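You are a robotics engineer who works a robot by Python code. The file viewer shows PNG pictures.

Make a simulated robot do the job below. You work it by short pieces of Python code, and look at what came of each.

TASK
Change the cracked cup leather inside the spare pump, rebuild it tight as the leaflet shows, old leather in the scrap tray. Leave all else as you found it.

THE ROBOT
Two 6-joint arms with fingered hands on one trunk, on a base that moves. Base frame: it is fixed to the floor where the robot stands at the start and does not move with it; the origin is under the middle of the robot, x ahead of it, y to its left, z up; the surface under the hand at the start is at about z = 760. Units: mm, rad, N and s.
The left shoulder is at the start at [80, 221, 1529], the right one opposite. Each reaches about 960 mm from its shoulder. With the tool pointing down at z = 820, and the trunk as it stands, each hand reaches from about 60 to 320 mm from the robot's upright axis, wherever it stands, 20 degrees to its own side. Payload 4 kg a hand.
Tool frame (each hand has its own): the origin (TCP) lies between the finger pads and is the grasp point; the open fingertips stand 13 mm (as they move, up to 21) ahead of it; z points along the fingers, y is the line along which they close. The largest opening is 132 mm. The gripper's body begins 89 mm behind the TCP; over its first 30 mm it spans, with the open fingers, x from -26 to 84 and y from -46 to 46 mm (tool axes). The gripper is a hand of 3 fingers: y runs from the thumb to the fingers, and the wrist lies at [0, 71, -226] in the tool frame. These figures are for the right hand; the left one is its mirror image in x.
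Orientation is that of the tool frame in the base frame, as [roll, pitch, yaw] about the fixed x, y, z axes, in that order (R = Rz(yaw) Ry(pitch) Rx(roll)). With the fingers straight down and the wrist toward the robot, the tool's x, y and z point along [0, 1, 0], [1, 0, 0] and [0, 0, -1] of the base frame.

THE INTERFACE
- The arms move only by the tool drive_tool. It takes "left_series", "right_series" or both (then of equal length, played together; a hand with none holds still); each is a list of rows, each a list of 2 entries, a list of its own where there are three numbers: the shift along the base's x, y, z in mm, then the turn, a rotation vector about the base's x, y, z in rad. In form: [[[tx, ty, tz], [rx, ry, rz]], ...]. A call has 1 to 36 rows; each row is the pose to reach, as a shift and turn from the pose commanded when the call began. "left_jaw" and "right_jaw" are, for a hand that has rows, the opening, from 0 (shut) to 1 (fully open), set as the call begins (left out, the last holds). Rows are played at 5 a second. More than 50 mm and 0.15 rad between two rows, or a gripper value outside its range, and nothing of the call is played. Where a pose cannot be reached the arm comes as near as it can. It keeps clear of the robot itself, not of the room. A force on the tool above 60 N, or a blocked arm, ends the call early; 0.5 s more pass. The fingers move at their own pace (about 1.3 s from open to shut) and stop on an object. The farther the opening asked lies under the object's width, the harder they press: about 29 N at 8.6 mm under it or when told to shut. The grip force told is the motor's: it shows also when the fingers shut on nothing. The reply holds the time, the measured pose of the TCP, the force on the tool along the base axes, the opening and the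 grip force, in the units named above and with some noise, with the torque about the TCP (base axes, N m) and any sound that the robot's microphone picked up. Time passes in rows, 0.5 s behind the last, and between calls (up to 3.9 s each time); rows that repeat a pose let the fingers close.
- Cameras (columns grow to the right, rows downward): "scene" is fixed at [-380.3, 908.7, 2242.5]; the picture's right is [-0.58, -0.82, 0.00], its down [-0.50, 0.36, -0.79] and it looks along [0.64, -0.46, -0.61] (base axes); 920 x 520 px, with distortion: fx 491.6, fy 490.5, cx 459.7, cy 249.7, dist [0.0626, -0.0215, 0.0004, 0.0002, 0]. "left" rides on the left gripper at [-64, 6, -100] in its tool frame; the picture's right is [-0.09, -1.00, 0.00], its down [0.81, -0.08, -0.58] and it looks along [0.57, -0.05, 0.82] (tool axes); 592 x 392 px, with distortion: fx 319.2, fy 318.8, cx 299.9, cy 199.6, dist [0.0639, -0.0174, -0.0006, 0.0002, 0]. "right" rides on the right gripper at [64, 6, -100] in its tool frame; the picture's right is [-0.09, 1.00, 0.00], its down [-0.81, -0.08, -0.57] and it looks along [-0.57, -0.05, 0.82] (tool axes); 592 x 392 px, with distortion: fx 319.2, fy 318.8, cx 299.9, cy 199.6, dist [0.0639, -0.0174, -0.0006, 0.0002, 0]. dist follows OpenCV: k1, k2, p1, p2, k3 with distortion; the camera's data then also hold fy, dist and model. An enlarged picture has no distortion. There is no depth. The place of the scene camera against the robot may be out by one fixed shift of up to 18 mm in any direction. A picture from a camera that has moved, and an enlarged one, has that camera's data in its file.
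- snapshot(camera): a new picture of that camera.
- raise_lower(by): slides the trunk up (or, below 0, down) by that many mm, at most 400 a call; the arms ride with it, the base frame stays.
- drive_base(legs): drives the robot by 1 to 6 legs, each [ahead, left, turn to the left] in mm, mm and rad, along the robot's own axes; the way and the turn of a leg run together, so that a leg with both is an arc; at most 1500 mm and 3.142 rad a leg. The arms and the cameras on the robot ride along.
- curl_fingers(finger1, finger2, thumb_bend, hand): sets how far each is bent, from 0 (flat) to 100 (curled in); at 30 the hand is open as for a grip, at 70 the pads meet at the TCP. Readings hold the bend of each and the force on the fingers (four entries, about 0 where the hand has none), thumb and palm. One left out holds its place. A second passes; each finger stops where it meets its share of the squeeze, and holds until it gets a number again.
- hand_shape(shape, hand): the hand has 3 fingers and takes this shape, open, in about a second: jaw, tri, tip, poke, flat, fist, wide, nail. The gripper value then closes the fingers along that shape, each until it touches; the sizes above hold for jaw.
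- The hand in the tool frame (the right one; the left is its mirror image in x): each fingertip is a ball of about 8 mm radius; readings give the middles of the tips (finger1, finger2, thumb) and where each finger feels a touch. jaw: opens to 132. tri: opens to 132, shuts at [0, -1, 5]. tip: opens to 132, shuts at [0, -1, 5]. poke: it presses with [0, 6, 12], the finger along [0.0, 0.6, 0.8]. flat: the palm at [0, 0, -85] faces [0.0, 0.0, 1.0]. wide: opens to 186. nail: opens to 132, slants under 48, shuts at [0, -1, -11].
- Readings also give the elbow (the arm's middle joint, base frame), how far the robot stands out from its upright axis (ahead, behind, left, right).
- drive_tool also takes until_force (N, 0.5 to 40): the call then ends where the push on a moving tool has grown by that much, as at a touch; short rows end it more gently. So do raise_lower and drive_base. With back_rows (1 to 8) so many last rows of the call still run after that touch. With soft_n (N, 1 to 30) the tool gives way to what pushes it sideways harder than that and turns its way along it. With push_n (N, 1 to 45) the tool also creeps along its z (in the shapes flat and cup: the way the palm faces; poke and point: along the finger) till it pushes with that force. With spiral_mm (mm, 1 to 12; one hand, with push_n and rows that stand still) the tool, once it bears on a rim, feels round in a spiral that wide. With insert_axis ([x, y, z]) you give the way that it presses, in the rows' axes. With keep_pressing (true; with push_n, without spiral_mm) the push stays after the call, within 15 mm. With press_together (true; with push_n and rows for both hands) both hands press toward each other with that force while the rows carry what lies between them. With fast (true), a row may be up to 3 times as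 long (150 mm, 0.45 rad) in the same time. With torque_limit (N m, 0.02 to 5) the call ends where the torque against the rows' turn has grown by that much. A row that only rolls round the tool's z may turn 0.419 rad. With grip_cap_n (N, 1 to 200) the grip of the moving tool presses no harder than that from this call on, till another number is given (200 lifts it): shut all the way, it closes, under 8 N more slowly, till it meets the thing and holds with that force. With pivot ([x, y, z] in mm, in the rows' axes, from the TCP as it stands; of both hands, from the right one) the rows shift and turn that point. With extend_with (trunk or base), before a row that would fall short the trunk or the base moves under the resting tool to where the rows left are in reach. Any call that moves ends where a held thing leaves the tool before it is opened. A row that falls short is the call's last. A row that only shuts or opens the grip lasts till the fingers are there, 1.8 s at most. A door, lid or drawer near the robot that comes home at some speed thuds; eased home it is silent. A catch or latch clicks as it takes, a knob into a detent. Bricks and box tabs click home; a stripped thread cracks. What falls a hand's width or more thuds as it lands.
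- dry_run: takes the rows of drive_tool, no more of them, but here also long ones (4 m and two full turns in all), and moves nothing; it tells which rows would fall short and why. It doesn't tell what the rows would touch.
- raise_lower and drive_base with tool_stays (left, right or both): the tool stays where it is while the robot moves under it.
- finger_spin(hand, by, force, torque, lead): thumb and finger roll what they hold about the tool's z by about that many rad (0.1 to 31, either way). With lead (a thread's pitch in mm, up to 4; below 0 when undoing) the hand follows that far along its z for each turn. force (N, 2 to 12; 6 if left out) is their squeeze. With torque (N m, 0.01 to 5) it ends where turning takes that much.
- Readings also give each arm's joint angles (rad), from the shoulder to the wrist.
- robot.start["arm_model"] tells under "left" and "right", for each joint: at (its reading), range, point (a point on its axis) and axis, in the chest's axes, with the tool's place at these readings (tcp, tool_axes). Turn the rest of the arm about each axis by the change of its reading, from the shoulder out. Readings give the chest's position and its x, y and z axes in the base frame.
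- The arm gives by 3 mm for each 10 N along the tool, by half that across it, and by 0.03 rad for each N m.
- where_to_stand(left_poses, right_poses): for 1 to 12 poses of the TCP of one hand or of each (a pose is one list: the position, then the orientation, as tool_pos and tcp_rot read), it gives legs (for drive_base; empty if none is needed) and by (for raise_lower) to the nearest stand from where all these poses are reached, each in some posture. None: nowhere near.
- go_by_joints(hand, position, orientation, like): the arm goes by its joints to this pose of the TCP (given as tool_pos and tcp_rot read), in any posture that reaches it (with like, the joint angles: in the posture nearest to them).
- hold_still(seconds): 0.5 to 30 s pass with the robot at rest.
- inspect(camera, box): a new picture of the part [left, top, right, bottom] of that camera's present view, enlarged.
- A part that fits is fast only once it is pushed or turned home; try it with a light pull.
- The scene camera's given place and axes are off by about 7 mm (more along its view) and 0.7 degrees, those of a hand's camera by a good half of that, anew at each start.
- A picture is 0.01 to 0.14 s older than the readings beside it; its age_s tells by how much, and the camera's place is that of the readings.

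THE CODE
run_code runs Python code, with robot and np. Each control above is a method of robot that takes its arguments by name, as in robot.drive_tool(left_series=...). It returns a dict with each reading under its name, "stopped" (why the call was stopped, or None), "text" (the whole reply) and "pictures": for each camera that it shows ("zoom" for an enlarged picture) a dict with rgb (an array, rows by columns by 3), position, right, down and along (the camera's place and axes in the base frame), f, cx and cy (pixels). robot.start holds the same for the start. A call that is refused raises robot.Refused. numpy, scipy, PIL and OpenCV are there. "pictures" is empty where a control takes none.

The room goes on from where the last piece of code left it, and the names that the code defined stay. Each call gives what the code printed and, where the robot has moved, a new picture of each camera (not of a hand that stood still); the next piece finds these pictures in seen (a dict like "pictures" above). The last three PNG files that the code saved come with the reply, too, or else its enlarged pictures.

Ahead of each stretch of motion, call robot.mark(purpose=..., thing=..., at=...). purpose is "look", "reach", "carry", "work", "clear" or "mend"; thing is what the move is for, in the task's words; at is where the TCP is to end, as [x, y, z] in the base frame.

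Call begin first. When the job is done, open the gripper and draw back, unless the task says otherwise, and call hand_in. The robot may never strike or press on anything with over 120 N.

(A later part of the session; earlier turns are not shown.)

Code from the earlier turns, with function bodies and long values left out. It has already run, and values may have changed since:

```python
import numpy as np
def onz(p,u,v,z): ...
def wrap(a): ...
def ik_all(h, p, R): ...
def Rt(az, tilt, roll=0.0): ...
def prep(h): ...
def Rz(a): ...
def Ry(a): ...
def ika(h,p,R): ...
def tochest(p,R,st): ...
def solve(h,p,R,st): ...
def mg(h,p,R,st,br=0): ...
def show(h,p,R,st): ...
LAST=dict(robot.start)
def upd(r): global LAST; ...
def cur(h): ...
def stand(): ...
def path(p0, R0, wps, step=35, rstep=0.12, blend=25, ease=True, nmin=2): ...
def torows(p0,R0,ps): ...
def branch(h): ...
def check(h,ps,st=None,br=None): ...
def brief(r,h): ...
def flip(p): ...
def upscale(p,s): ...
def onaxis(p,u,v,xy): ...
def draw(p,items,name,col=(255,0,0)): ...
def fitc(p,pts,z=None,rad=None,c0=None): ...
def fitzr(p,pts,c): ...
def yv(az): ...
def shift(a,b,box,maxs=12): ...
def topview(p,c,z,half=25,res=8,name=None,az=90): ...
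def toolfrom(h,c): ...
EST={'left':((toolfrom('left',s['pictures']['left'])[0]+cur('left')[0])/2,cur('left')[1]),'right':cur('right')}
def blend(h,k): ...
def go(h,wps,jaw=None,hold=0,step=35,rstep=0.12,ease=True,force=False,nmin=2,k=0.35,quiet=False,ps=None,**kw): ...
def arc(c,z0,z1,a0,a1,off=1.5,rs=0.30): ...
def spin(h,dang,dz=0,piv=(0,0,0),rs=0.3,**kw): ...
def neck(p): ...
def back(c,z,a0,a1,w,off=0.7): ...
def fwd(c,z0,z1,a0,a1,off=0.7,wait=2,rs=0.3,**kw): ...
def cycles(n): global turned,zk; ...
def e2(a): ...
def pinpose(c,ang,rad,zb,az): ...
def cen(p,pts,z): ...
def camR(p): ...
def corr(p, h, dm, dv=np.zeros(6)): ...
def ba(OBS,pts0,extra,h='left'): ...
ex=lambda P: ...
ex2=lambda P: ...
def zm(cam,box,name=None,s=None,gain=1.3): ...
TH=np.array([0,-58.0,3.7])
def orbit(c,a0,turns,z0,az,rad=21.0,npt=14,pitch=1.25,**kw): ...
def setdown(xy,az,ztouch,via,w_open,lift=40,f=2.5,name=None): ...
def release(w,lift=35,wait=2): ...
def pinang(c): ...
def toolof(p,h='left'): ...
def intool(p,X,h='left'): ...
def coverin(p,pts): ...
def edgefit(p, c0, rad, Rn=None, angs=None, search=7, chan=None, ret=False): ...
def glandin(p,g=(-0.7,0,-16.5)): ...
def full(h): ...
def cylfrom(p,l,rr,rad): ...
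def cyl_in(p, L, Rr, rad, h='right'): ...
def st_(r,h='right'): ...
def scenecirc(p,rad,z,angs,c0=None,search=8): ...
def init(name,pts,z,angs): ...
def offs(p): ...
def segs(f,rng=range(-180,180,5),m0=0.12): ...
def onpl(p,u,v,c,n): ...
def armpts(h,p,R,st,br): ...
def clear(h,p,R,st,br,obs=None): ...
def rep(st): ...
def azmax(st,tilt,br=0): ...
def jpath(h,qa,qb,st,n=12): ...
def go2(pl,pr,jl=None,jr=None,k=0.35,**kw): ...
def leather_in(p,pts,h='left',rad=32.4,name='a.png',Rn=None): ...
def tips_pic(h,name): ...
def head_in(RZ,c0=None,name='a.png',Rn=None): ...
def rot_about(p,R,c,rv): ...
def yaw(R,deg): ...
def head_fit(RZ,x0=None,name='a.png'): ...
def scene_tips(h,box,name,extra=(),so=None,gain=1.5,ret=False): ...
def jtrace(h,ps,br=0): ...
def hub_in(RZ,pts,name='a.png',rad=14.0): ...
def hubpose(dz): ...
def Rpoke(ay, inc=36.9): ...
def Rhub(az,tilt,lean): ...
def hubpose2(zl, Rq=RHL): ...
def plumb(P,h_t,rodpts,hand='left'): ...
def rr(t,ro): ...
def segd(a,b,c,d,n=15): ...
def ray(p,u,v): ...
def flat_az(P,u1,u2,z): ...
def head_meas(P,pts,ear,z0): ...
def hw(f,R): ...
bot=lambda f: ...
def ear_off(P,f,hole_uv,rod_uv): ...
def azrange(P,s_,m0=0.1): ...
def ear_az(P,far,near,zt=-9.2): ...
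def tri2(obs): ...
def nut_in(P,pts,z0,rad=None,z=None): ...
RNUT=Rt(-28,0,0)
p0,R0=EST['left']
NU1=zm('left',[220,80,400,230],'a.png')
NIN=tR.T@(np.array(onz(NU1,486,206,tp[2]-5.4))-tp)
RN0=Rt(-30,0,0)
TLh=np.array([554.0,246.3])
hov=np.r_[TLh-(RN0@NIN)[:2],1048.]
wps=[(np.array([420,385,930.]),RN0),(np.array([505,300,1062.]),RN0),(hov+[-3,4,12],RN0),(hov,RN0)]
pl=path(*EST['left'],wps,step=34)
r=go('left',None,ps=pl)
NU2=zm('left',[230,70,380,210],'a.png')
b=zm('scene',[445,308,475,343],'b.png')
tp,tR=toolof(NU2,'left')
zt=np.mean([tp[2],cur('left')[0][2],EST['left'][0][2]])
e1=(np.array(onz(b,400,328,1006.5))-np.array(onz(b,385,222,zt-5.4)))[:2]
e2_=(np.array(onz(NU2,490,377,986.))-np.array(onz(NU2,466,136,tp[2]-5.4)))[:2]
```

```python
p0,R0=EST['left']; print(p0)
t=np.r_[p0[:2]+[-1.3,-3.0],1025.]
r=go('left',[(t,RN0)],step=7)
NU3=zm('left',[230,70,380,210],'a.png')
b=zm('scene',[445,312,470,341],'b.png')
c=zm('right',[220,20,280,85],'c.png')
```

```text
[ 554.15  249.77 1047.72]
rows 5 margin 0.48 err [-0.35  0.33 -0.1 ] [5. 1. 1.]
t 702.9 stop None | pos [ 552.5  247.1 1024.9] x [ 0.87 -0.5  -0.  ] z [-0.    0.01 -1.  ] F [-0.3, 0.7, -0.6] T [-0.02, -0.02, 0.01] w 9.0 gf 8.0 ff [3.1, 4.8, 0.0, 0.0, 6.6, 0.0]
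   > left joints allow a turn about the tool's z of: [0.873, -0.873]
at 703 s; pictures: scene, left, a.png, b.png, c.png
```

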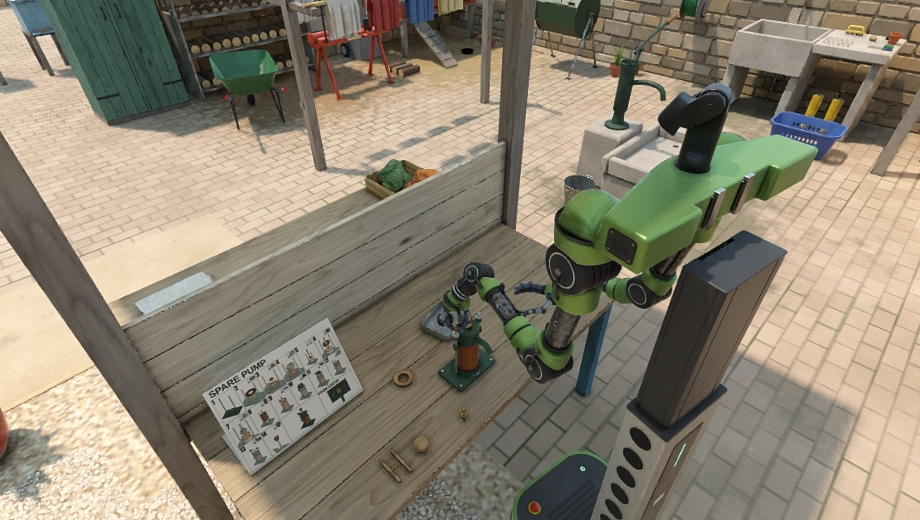

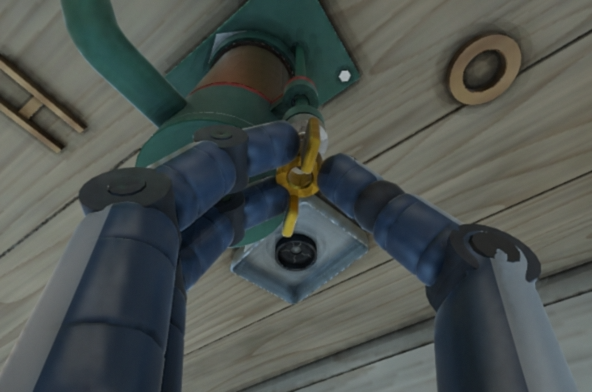

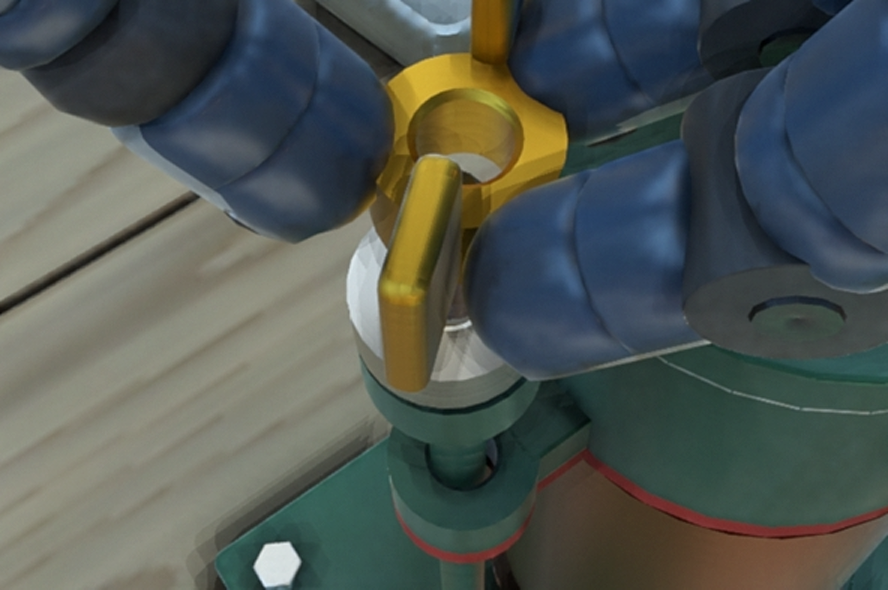

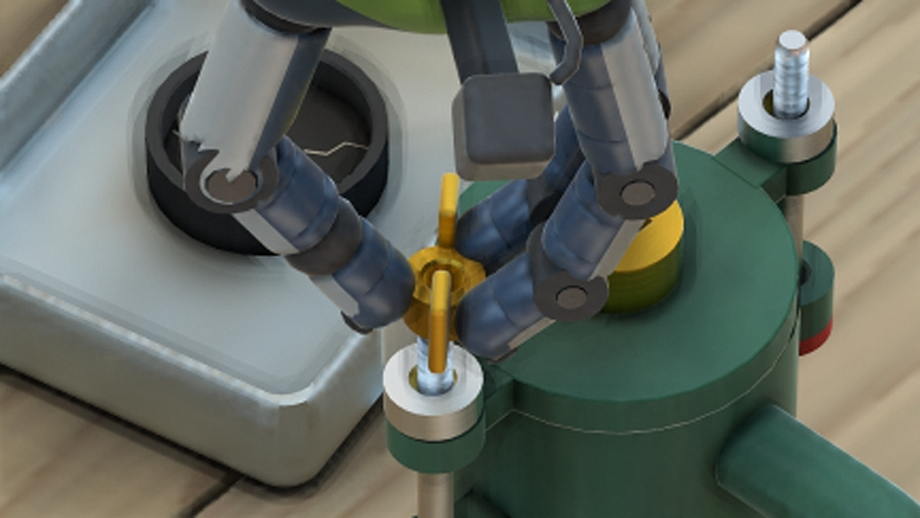

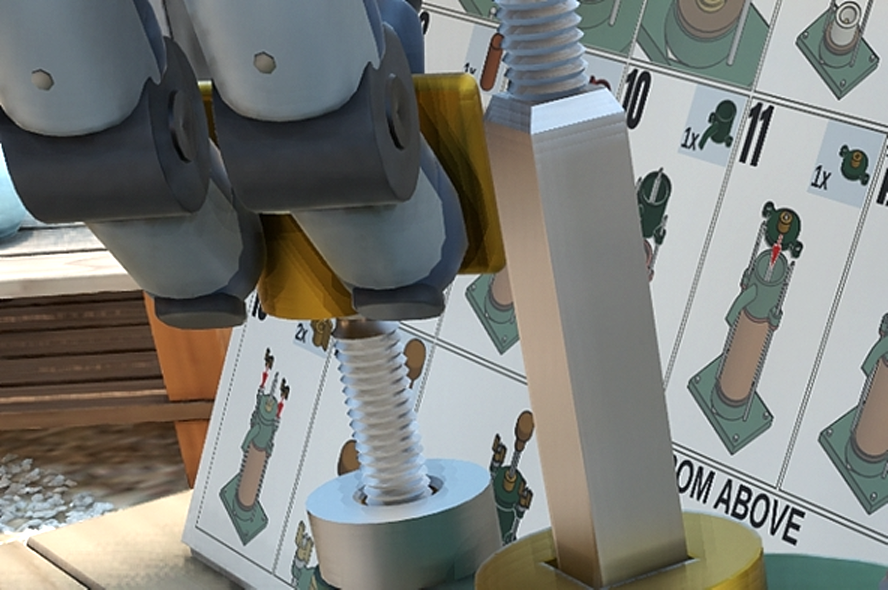

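```python
tp,tR=toolof(NU3,'left'); print(tp)
Hn=np.array(onz(NU3,466,136,tp[2]-5.4))
print('rod at ear',(np.array(onz(NU3,457,457,929.))-Hn)[:2])
wf=fitc(NU3,[(346,290),(353,250),(352,325),(375,358),(440,381),(480,376)],z=986.); print('washer',wf,(wf[0][:2]-Hn[:2]))
wf2=fitc(NU2,[(402,395),(420,430),(480,452),(540,440),(574,400)],z=986.); print('washer vs rod in NU2',wf2,wf2[0][:2]-np.array(onz(NU2,490,377,986.))[:2])
print(c['right'])
```

```text
[ 551.99  247.81 1024.79]
rod at ear [1.31 1.41]
washer (array([554.22, 247.15,  11.15]), np.float64(0.18)) [2.03 1.76]
washer vs rod in NU2 (array([555.75, 246.2 ,  11.58]), np.float64(0.36)) [ 1.86 -0.58]
[ 0.92 -0.38 -0.09]
at 703 s; pictures: none, as the robot has not moved
```

```python
p0,R0=EST['left']; print(p0)
q=p0[:2]+[1.8,0.6]
ps=[(np.r_[q,z],RN0) for z in (1024.3,1023,1021.5,1020,1018,1015,1012,1009.5,1007.5,1006,1004.5,1003)]
r=go('left',None,ps=ps,until_force=2.5)
NU4=zm('left',[230,70,380,210],'a.png')
c=zm('right',[220,20,280,85],'c.png')
```

```text
[ 552.73  246.88 1024.97]
rows 12 margin 0.53 err [0.07 1.62 4.5 ] [5. 1. 1.]
t 705.6 stop stopped in row 11 (left hand): the force on the tool changed by as much as was asked; the commanded pose now lies on the row's line, as far along as the tool got | pos [ 554.6  249.1 1007.5] x [ 0.87 -0.5  -0.  ] z [-0.    0.01 -1.  ] F [1.6, 1.1, -1.6] T [0.03, 0.0, -0.01] w 9.0 gf 8.9 ff [2.9, 5.1, 0.0, 0.0, 8.1, 0.1]
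   > left joints allow a turn about the tool's z of: [0.873, -0.873]
   > stopped in row 11 (left hand): the force on the tool changed by as much as was asked; the commanded pose now lies on the row's line, as far along as the tool got
at 706 s; pictures: scene, left, a.png, c.png
```

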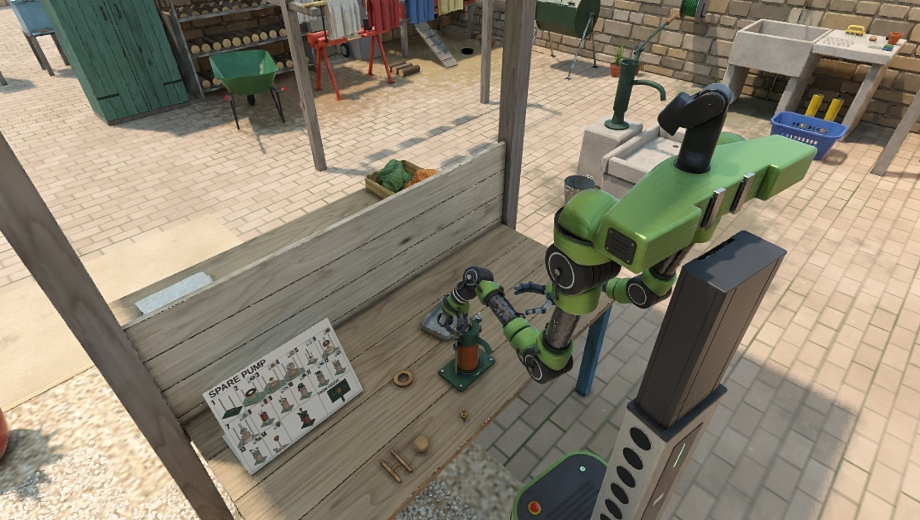

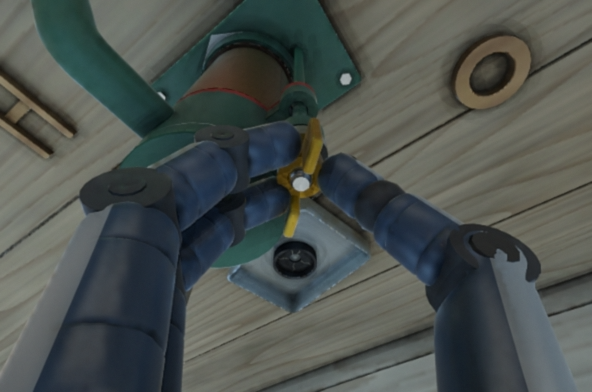

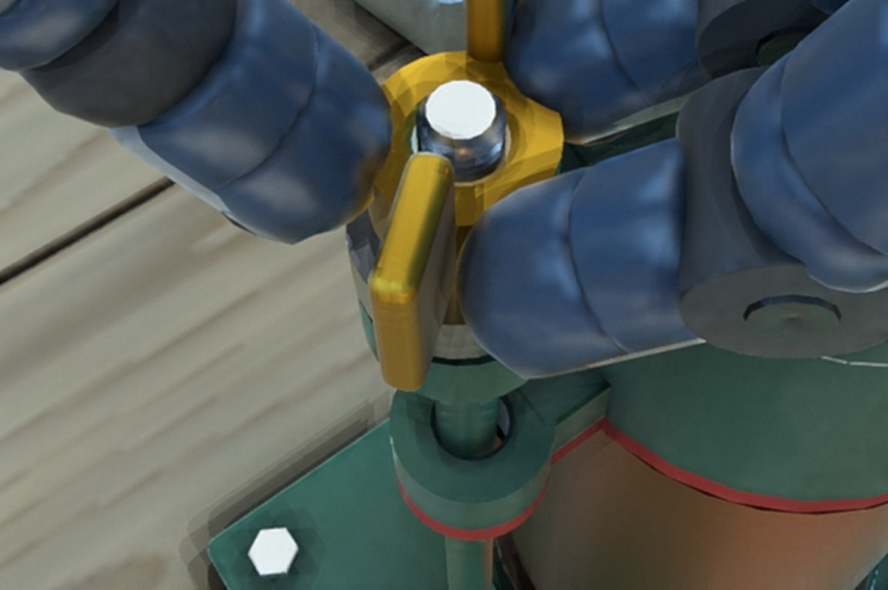

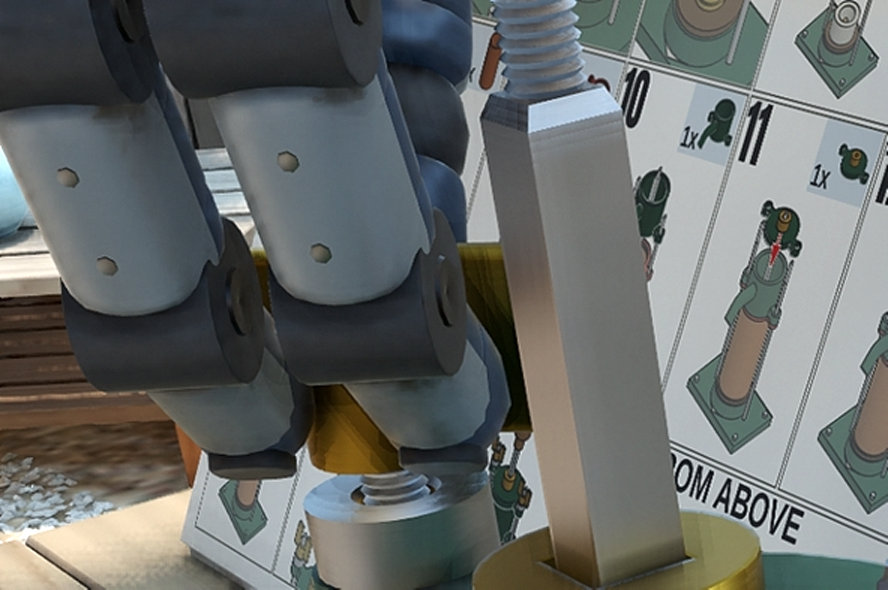

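```python
def turn_path(p0,R0,piv,dang,dz,n,pre=None):
    c=p0+R0@np.array(piv,float); ps=[]
    if pre is not None:
        c=c+pre; ps.append((c-R0@np.array(piv,float),R0))
    v=np.ones(n); v[0]=v[-1]=0.6; u=np.cumsum(v)/v.sum()
    for t in u:
        R=yaw(R0,dang*t); ps.append((c+[0,0,dz*t]-R@np.array(piv,float),R))
    return ps
p0,R0=EST['left']; print(p0)
robot.mark(purpose='work', thing='wing nut', at=list(p0))
ps=turn_path(p0,RN0,(1.0,1.6,0),-42,-0.2,7,pre=np.array([0.2,0.1,-1.5]))
print(np.round(check('left',ps),2))
r=go('left',None,ps=ps+[ps[-1]]*2); st_(r,'left')
NU5=zm('left',[230,70,380,210],'a.png')
c=zm('right',[220,20,280,85],'c.png')
```

```text
[ 554.6  249.1 1007.5]
[0.57 0.62 0.68 0.67 0.55 0.41 0.27 0.18]
rows 10 margin 0.18 err [-0.68 -0.16  0.1 ] [-2.  7.  5.]
t 707.6 stop None | pos [ 555.4  248.6 1005.9] x [ 0.31 -0.95 -0.  ] z [-0.01 -0.   -1.  ] F [-1.6, 3.2, 1.3] T [-0.04, 0.05, -0.01] w 9.5 gf 11.0 ff [5.9, 9.0, 0.0, 0.0, 10.8, 0.0]
   > left joints allow a turn about the tool's z of: [0.0, -1.571]
   tips [[-12.4, 9.0, 4.2], [12.4, 11.0, 4.8], [0.0, -13.6, 2.7]] mean [-1.25, 2.07, 1.9]
at 708 s; pictures: scene, left, a.png, c.png
```

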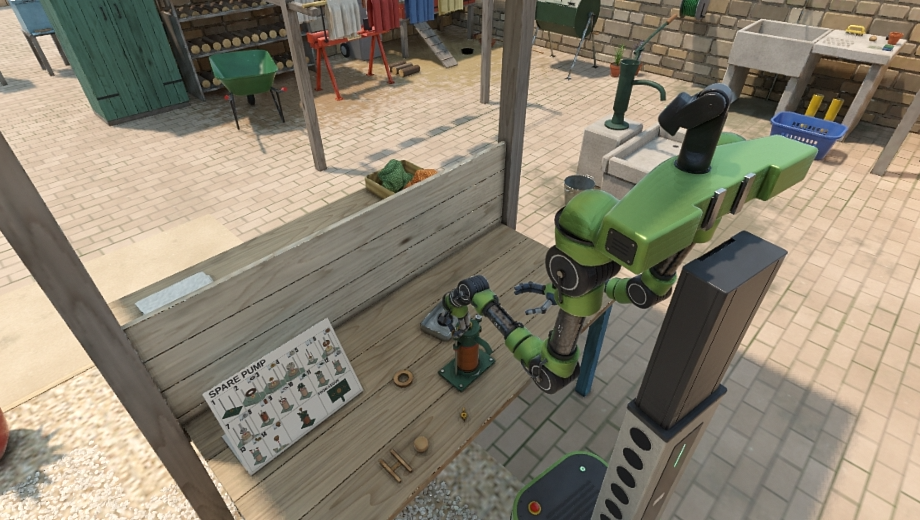

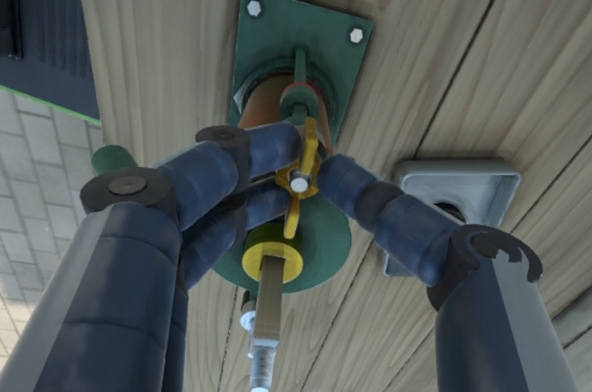

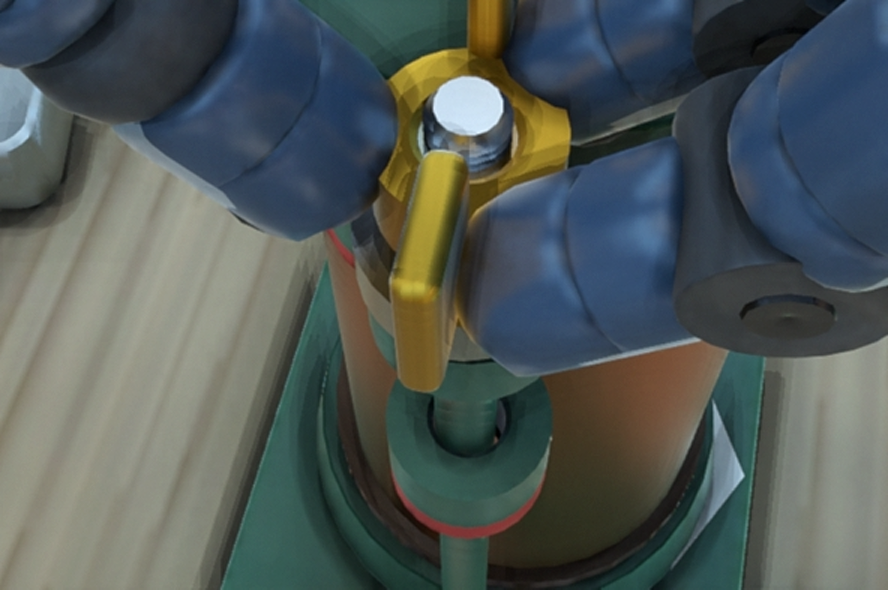

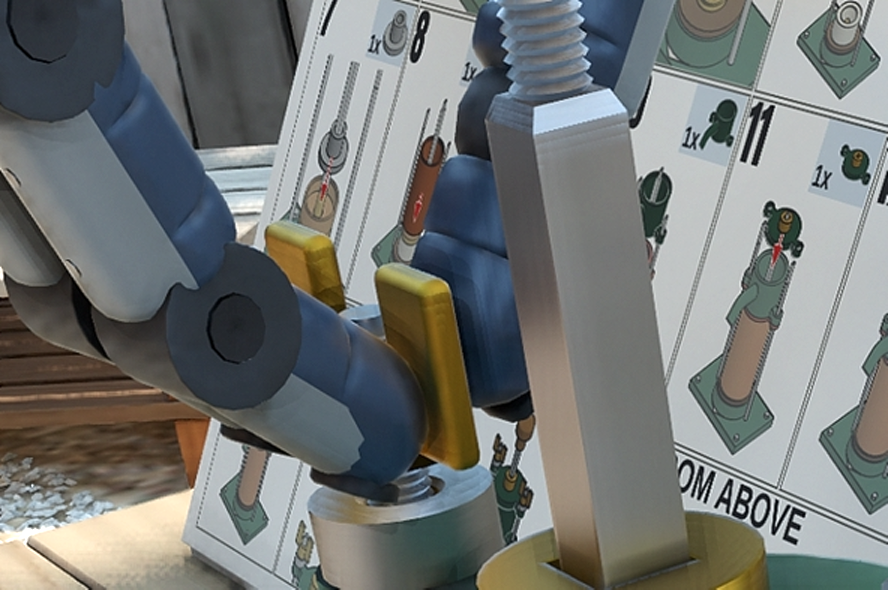

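```python
print(TH)
p0,R0=EST['left']
cL=np.array([554.6,246.9])
pe,Re=pinpose(cL,25,22,1005.,-40); print(pe)
ps=[(p0+[0,0,0.8],R0)]*2+list(path(p0+[0,0,0.8],R0,[(pe,Re)],step=10,rstep=0.12))
print(len(ps),np.round(check('left',ps),2))
r=go('left',None,ps=ps,jaw=98/132)
print(pinang(cL))
RN_A=zm('right',[220,20,280,85],'a.png')
r,aL,zL=orbit(cL,25,-1.29,1005.,-40)
print(pinang(cL),aL,zL)
RN_B=zm('right',[220,20,280,85],'b.png')
c=zm('scene',[445,312,475,345],'c.png')
```

```text
[  0.  -58.    3.7]
[ 537.26  211.77 1008.7 ]
8 [0.18 0.18 0.26 0.42 0.56 0.7  0.65 0.61]
rows 8 margin 0.18 err [ 0.44 -1.27  0.3 ] [ 3. -4.  4.]
t 711.0 stop None | pos [ 537.7  210.5 1009. ] x [ 0.77 -0.64  0.  ] z [ 0.  0. -1.] F [0.0, -0.1, 0.4] T [0.01, -0.04, -0.01] w 97.8 gf 0.0 ff [0.0, 0.0, 0.0, 0.0, 0.0, 0.0]
   > left joints allow a turn about the tool's z of: [0.698, -0.873]
(np.float64(21.930341197086246), np.float64(21.500560288773105), np.float64(1004.8649436514033))
rows 18 margin 0.56 err [ 2.52 -1.73 -1.39] [-5. -1. -6.]
t 715.2 stop None | pos [ 523.7  180.1 1005.7] x [ 0.76 -0.65  0.  ] z [ 0.   -0.01 -1.  ] F [2.1, 0.3, 0.2] T [-0.01, 0.02, -0.07] w 99.3 gf 0.0 ff [0.1, 0.0, 0.1, 0.1, 1.7, 0.1]
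   > left joints allow a turn about the tool's z of: [0.873, -0.873]
(np.float64(285.6448925818823), np.float64(23.649725144830466), np.float64(1001.1500552411976)) -439.40000000000003 1003.3875
at 715 s; pictures: scene, left, a.png, b.png, c.png
```

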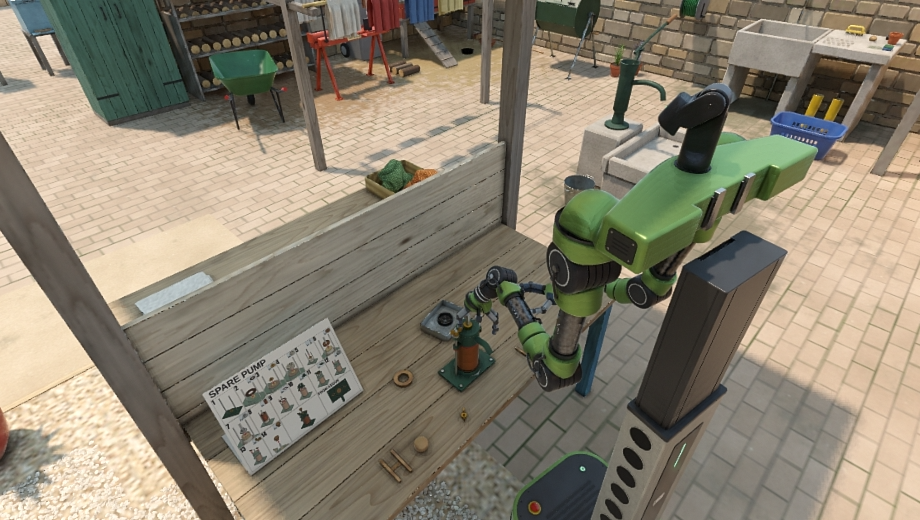

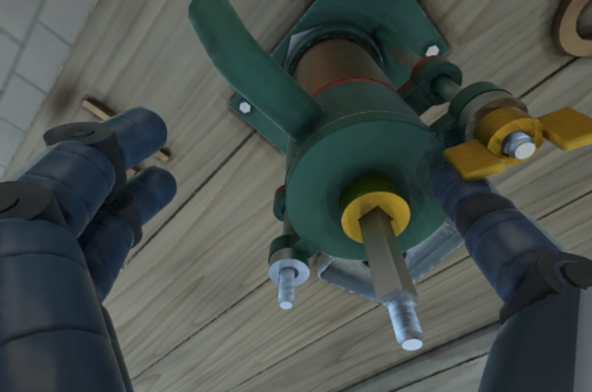

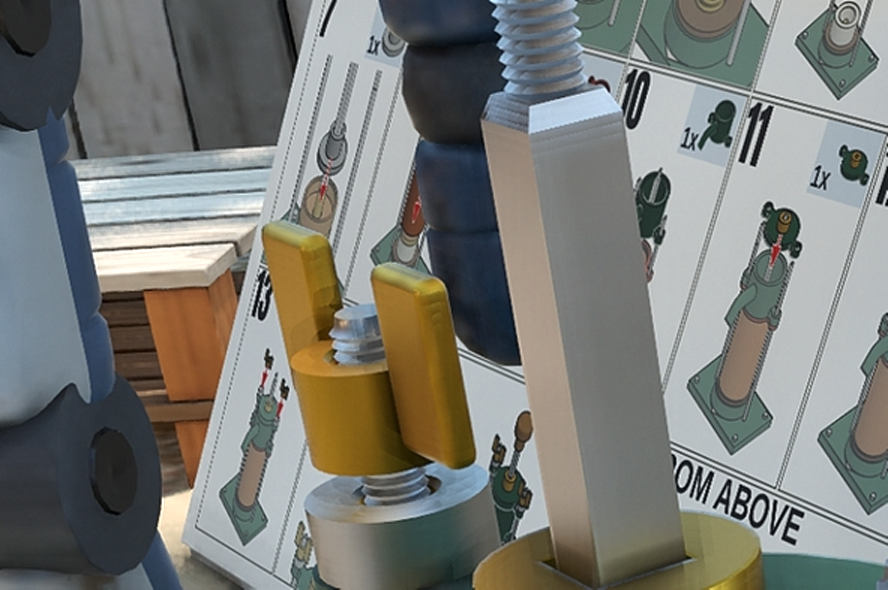

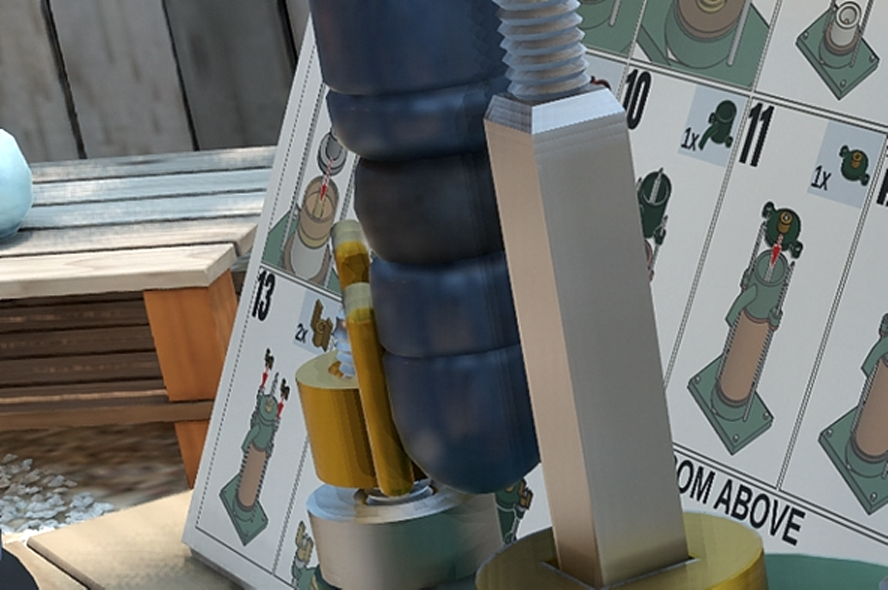

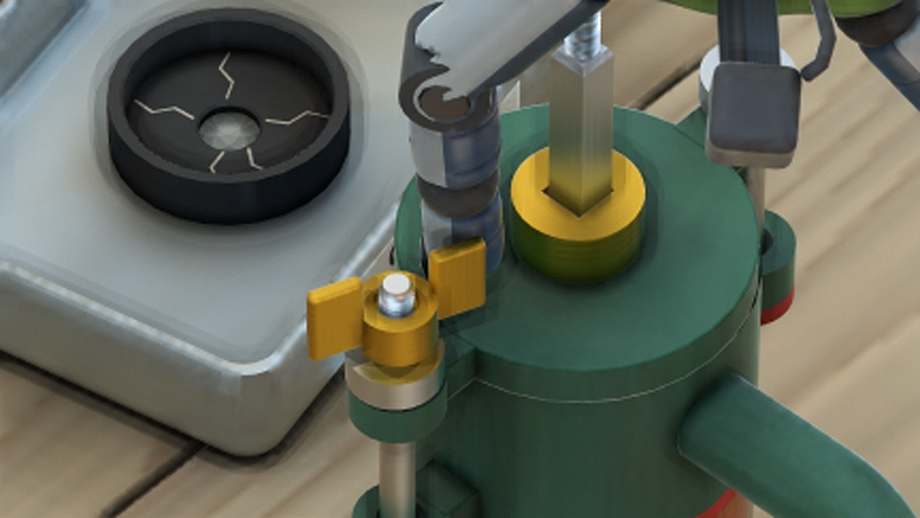

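```python
r,aL,zL=orbit(cL,aL,-2.43,zL+0.5,-40)
print(pinang(cL),aL%360,zL)
RN_B=zm('right',[220,20,280,85],'b.png')
c=zm('scene',[445,312,475,345],'c.png')
```

```text
rows 34 margin 0.56 err [-0.93 -0.1  -1.35] [-6. -0. -4.]
t 722.6 stop None | pos [ 504.1  219.4 1003.2] x [ 0.76 -0.65  0.  ] z [ 0.   -0.01 -1.  ] F [-1.4, -0.7, -0.5] T [-0.06, 0.0, 0.02] w 99.0 gf 0.0 ff [0.1, 0.0, 0.1, 0.0, 1.8, 0.1]
   > left joints allow a turn about the tool's z of: [0.698, -0.873]
(np.float64(131.87793989027142), np.float64(20.879713996980605), np.float64(998.2410052259384)) 125.79999999999995 1000.85
at 723 s; pictures: scene, left, b.png, c.png
```

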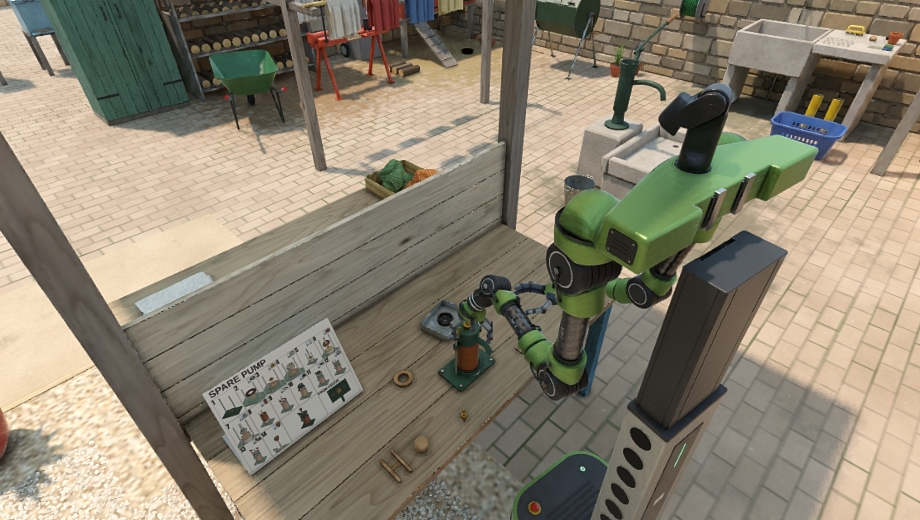

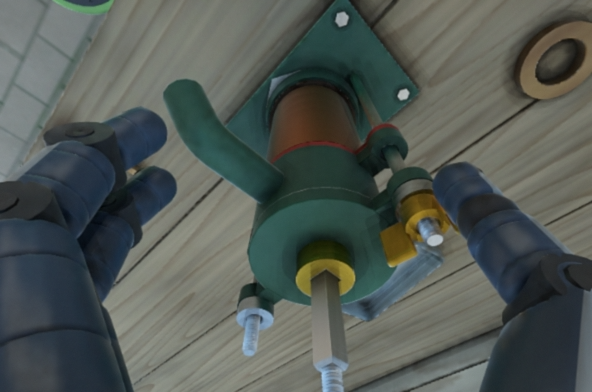

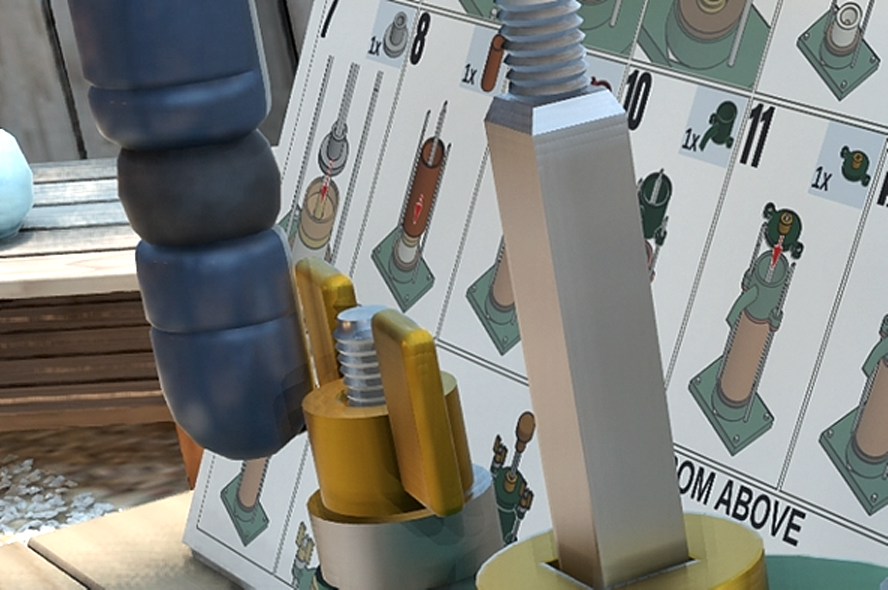

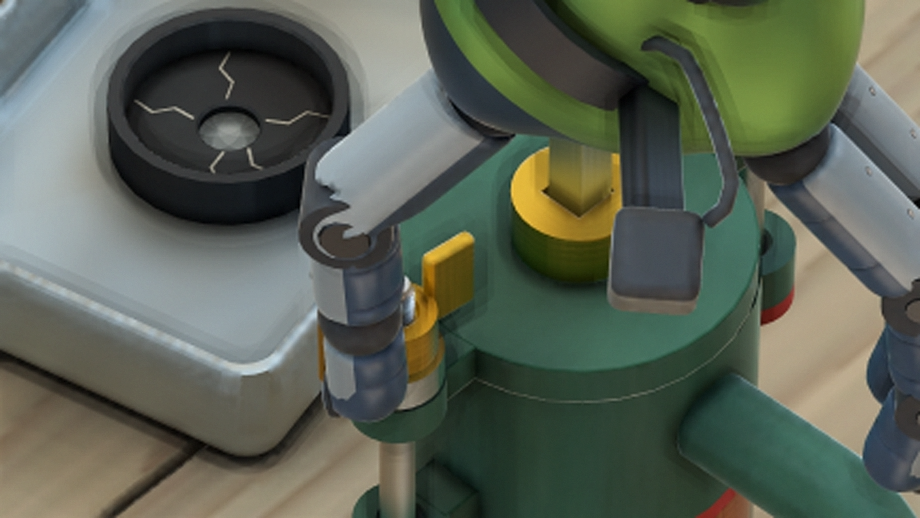

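```python
def orbit_f(c,a0,deg,z0,az,f,rad=21.0,stepdeg=12,**kw):
    n=int(round(abs(deg)/stepdeg)); ts=np.arange(1,n+1)/n*deg
    return go('left',None,ps=[pinpose(c,a0+t,rad,z0,az) for t in ts],until_force=f,**kw)
r=orbit_f(cL,aL,-240,1001.,-40,4.5)
print(pinang(cL))
RN_B=zm('right',[220,20,280,85],'b.png')
c=zm('scene',[445,312,475,345],'c.png')
```

```text
rows 20 margin 0.57 err [ 8.19 -4.71  0.9 ] [-5. -1. -6.]
t 727.6 stop stopped in row 20 (left hand): the force on the tool changed by as much as was asked; the commanded pose now lies on the row's line, as far along as the tool got | pos [ 516.9  178.6 1005.6] x [ 0.76 -0.65  0.  ] z [ 0.   -0.01 -1.  ] F [0.0, -0.6, 1.1] T [0.01, 0.03, -0.02] w 96.1 gf 0.1 ff [0.0, 0.0, 0.0, 0.1, 0.0, 0.0]
   > left joints allow a turn about the tool's z of: [0.873, -0.873]
   > stopped in row 20 (left hand): the force on the tool changed by as much as was asked; the commanded pose now lies on the row's line, as far along as the tool got
(np.float64(265.66889269001024), np.float64(26.17449101105056), np.float64(1001.7562696004425))
at 728 s; pictures: scene, left, b.png, c.png
```

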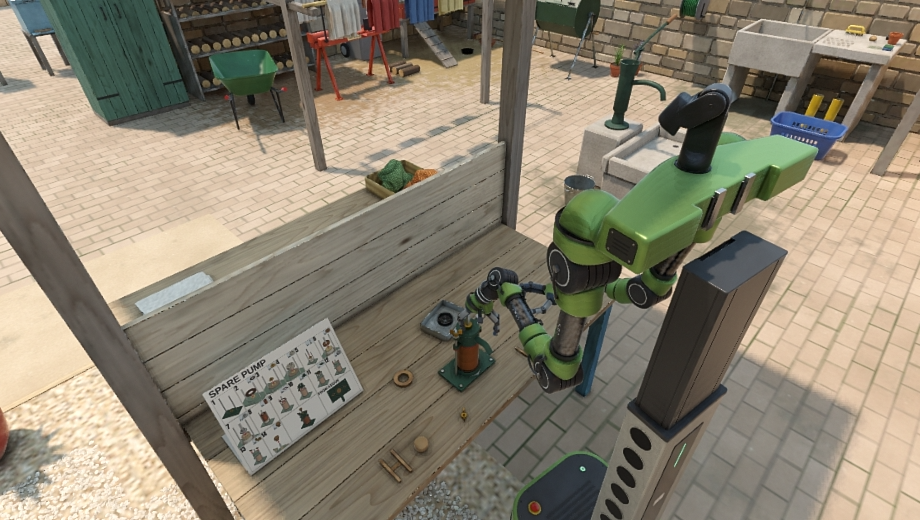

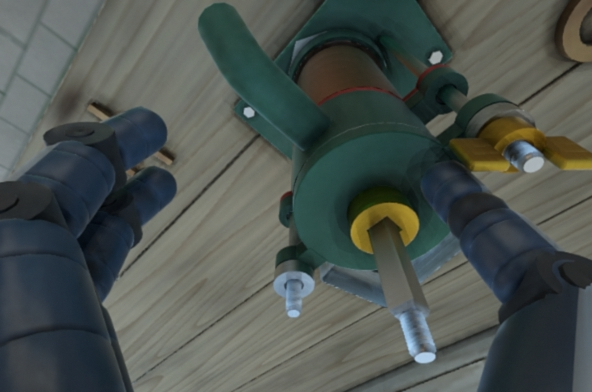

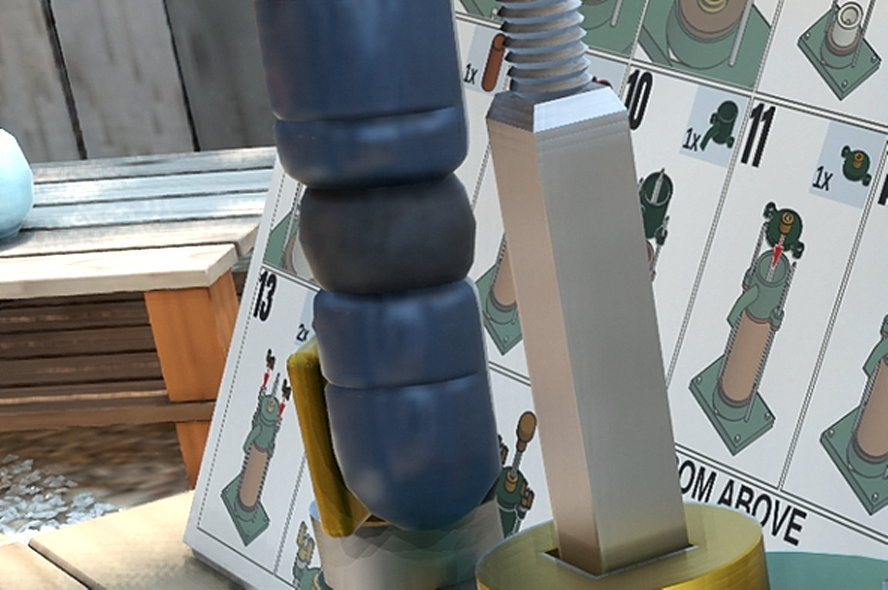

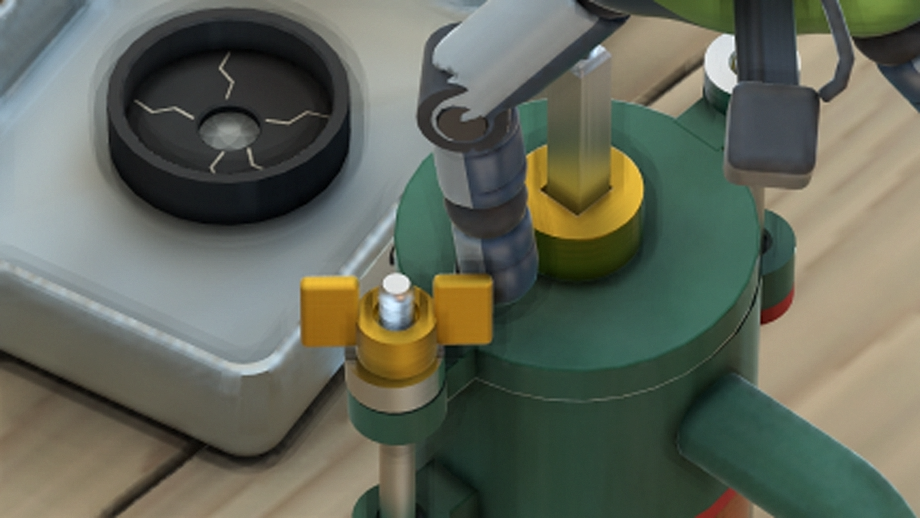

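```python
p0,R0=EST['left']
NRH=np.array([406.5,321.5,809.])
RNUT=Rt(-28,0,0)
robot.mark(purpose='clear', thing='wing nut', at=list(p0+[0,0,40]))
r=go('left',[(p0+[1,-1,16],R0),(p0+[-14,8,42],R0),(np.array([465,225,1055.]),Rt(-37,0,0))],step=24)
b=zm('right',[225,10,355,160],'b.png')
wps=[(np.array([420,295,960.]),Rt(-31,0,0)),(NRH+[0,0,35],RNUT),(NRH,RNUT)]
pl=path(*EST['left'],wps,step=36)
print(np.round(check('left',pl),2)); 
for p,R in pl[:5]: print(np.round(p),'thumb',np.round(p+R@np.array([0,-55,14])),'fing',np.round(p+R@np.array([12,55,14])))
```

```text
rows 6 margin 0.47 err [ 1.6  0.8 -0.2] [ 2. -3.  3.]
t 729.4 stop None | pos [ 466.6  225.8 1054.8] x [ 0.8 -0.6  0. ] z [ 0.  0. -1.] F [-0.7, -0.1, 1.5] T [0.01, -0.02, -0.02] w 99.0 gf 0.1 ff [0.0, 0.1, 0.0, 0.0, 0.0, 0.0]
   > left joints allow a turn about the tool's z of: [0.698, -0.698]
[0.49 0.53 0.58 0.64 0.74 0.85 0.88 0.91 0.93]
[ 459.  235. 1042.] thumb [ 492.  279. 1028.] fing [ 437.  183. 1028.]
[ 447.  254. 1015.] thumb [ 478.  300. 1001.] fing [ 425.  202. 1001.]
[434. 274. 989.] thumb [464. 320. 975.] fing [414. 221. 975.]
[421. 293. 963.] thumb [450. 340. 949.] fing [403. 240. 949.]
[416. 302. 929.] thumb [444. 350. 915.] fing [399. 248. 915.]
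at 729 s; pictures: scene, left, b.png
```

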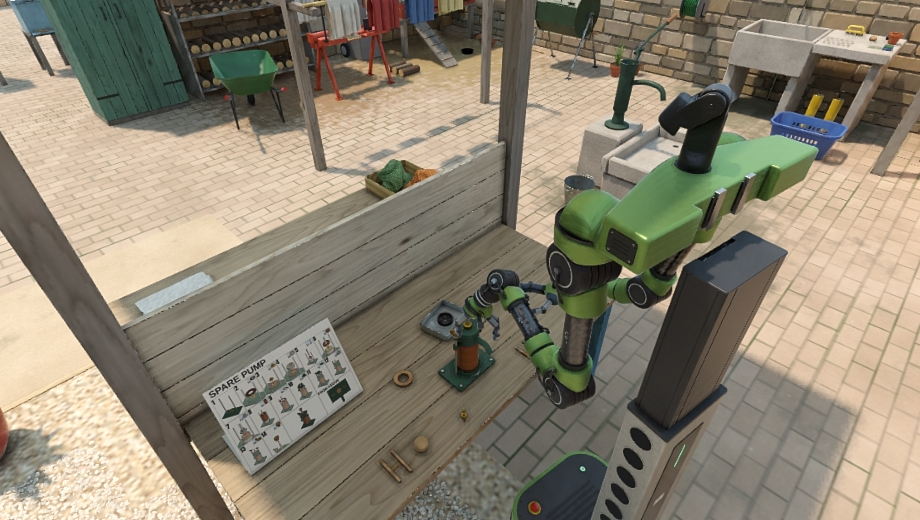

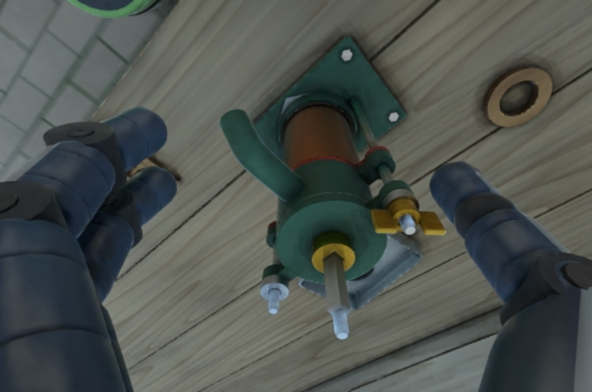

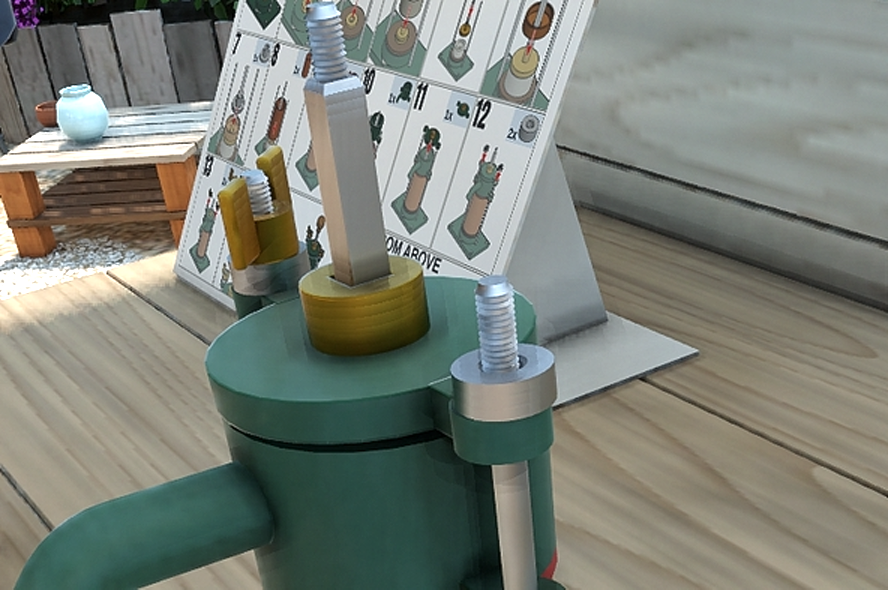

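```python
robot.mark(purpose='reach', thing='wing nut', at=[406.5,321.5,774])
r=go('left',None,ps=pl,jaw=34/132)
a=zm('left',[220,70,380,210],'a.png')
```

```text
rows 9 margin 0.49 err [ 0.   0.9 -2. ] [-0.  9.  4.]
t 731.6 stop None | pos [406.5 322.4 807. ] x [ 0.89 -0.47 -0.01] z [-0.01 -0.   -1.  ] F [0.0, 0.5, 0.4] T [0.03, -0.02, 0.03] w 34.5 gf 0.0 ff [0.0, 0.0, 0.0, 0.1, 0.1, 0.0]
   > left joints allow a turn about the tool's z of: [0.524, -5.411]
at 732 s; pictures: scene, left, a.png
```

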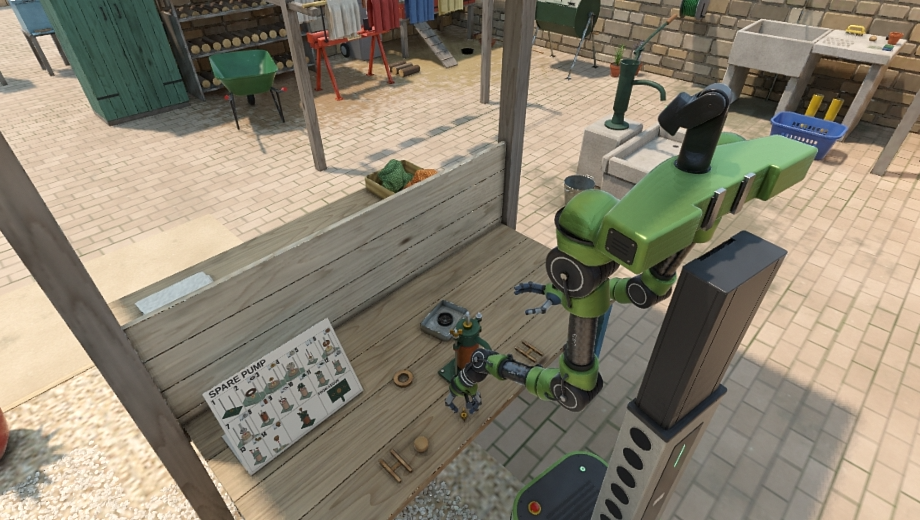

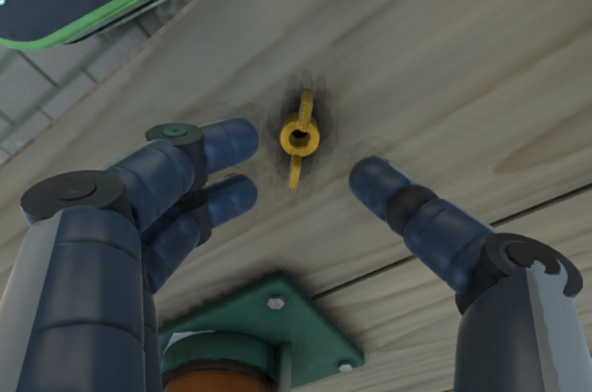

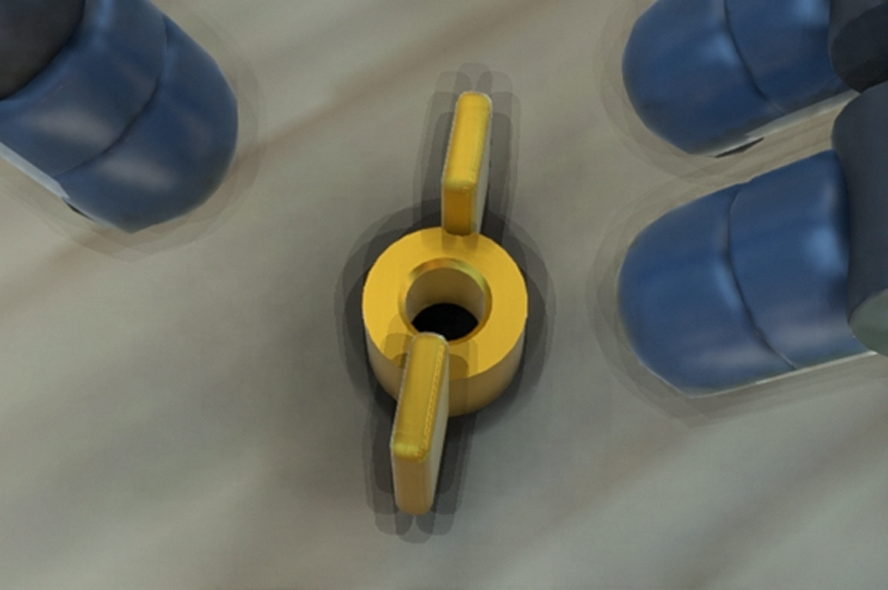

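```python
n1=nut_in(a,[(363,302),(380,254),(425,229),(490,238),(518,268),(528,305),(512,348),(470,374),(385,355)],770,z=769.3); print(n1)
p0,R0=EST['left']; print(p0,toolof(a,'left')[0])
t=p0+R0@(n1[2]-np.array([1.4,2.0,5.0])); t[2]=773.4; print(t)
r=go('left',[(t+[0,0,14],RNUT),(t,RNUT)],step=11)
a=zm('left',[220,80,400,230],'a.png')
```

```text
(array([405.71, 319.99,   9.14]), np.float64(0.13), array([ 1.59,  1.97, 40.79]))
[406.5  321.81 808.3 ] [405.49 322.46 810.09]
[406.57 321.75 773.4 ]
rows 5 margin 0.76 err [-0.37  0.35  1.3 ] [ 1. -2.  3.]
t 732.9 stop None | pos [406.2 322.1 774.7] x [ 0.88 -0.47  0.  ] z [ 0.  0. -1.] F [0.1, -0.8, 1.5] T [-0.01, 0.05, -0.02] w 34.5 gf 0.0 ff [1.9, 0.0, 0.0, 0.1, 0.0, 0.0]
   > left joints allow a turn about the tool's z of: [0.524, -5.236]
at 733 s; pictures: scene, left, a.png
```

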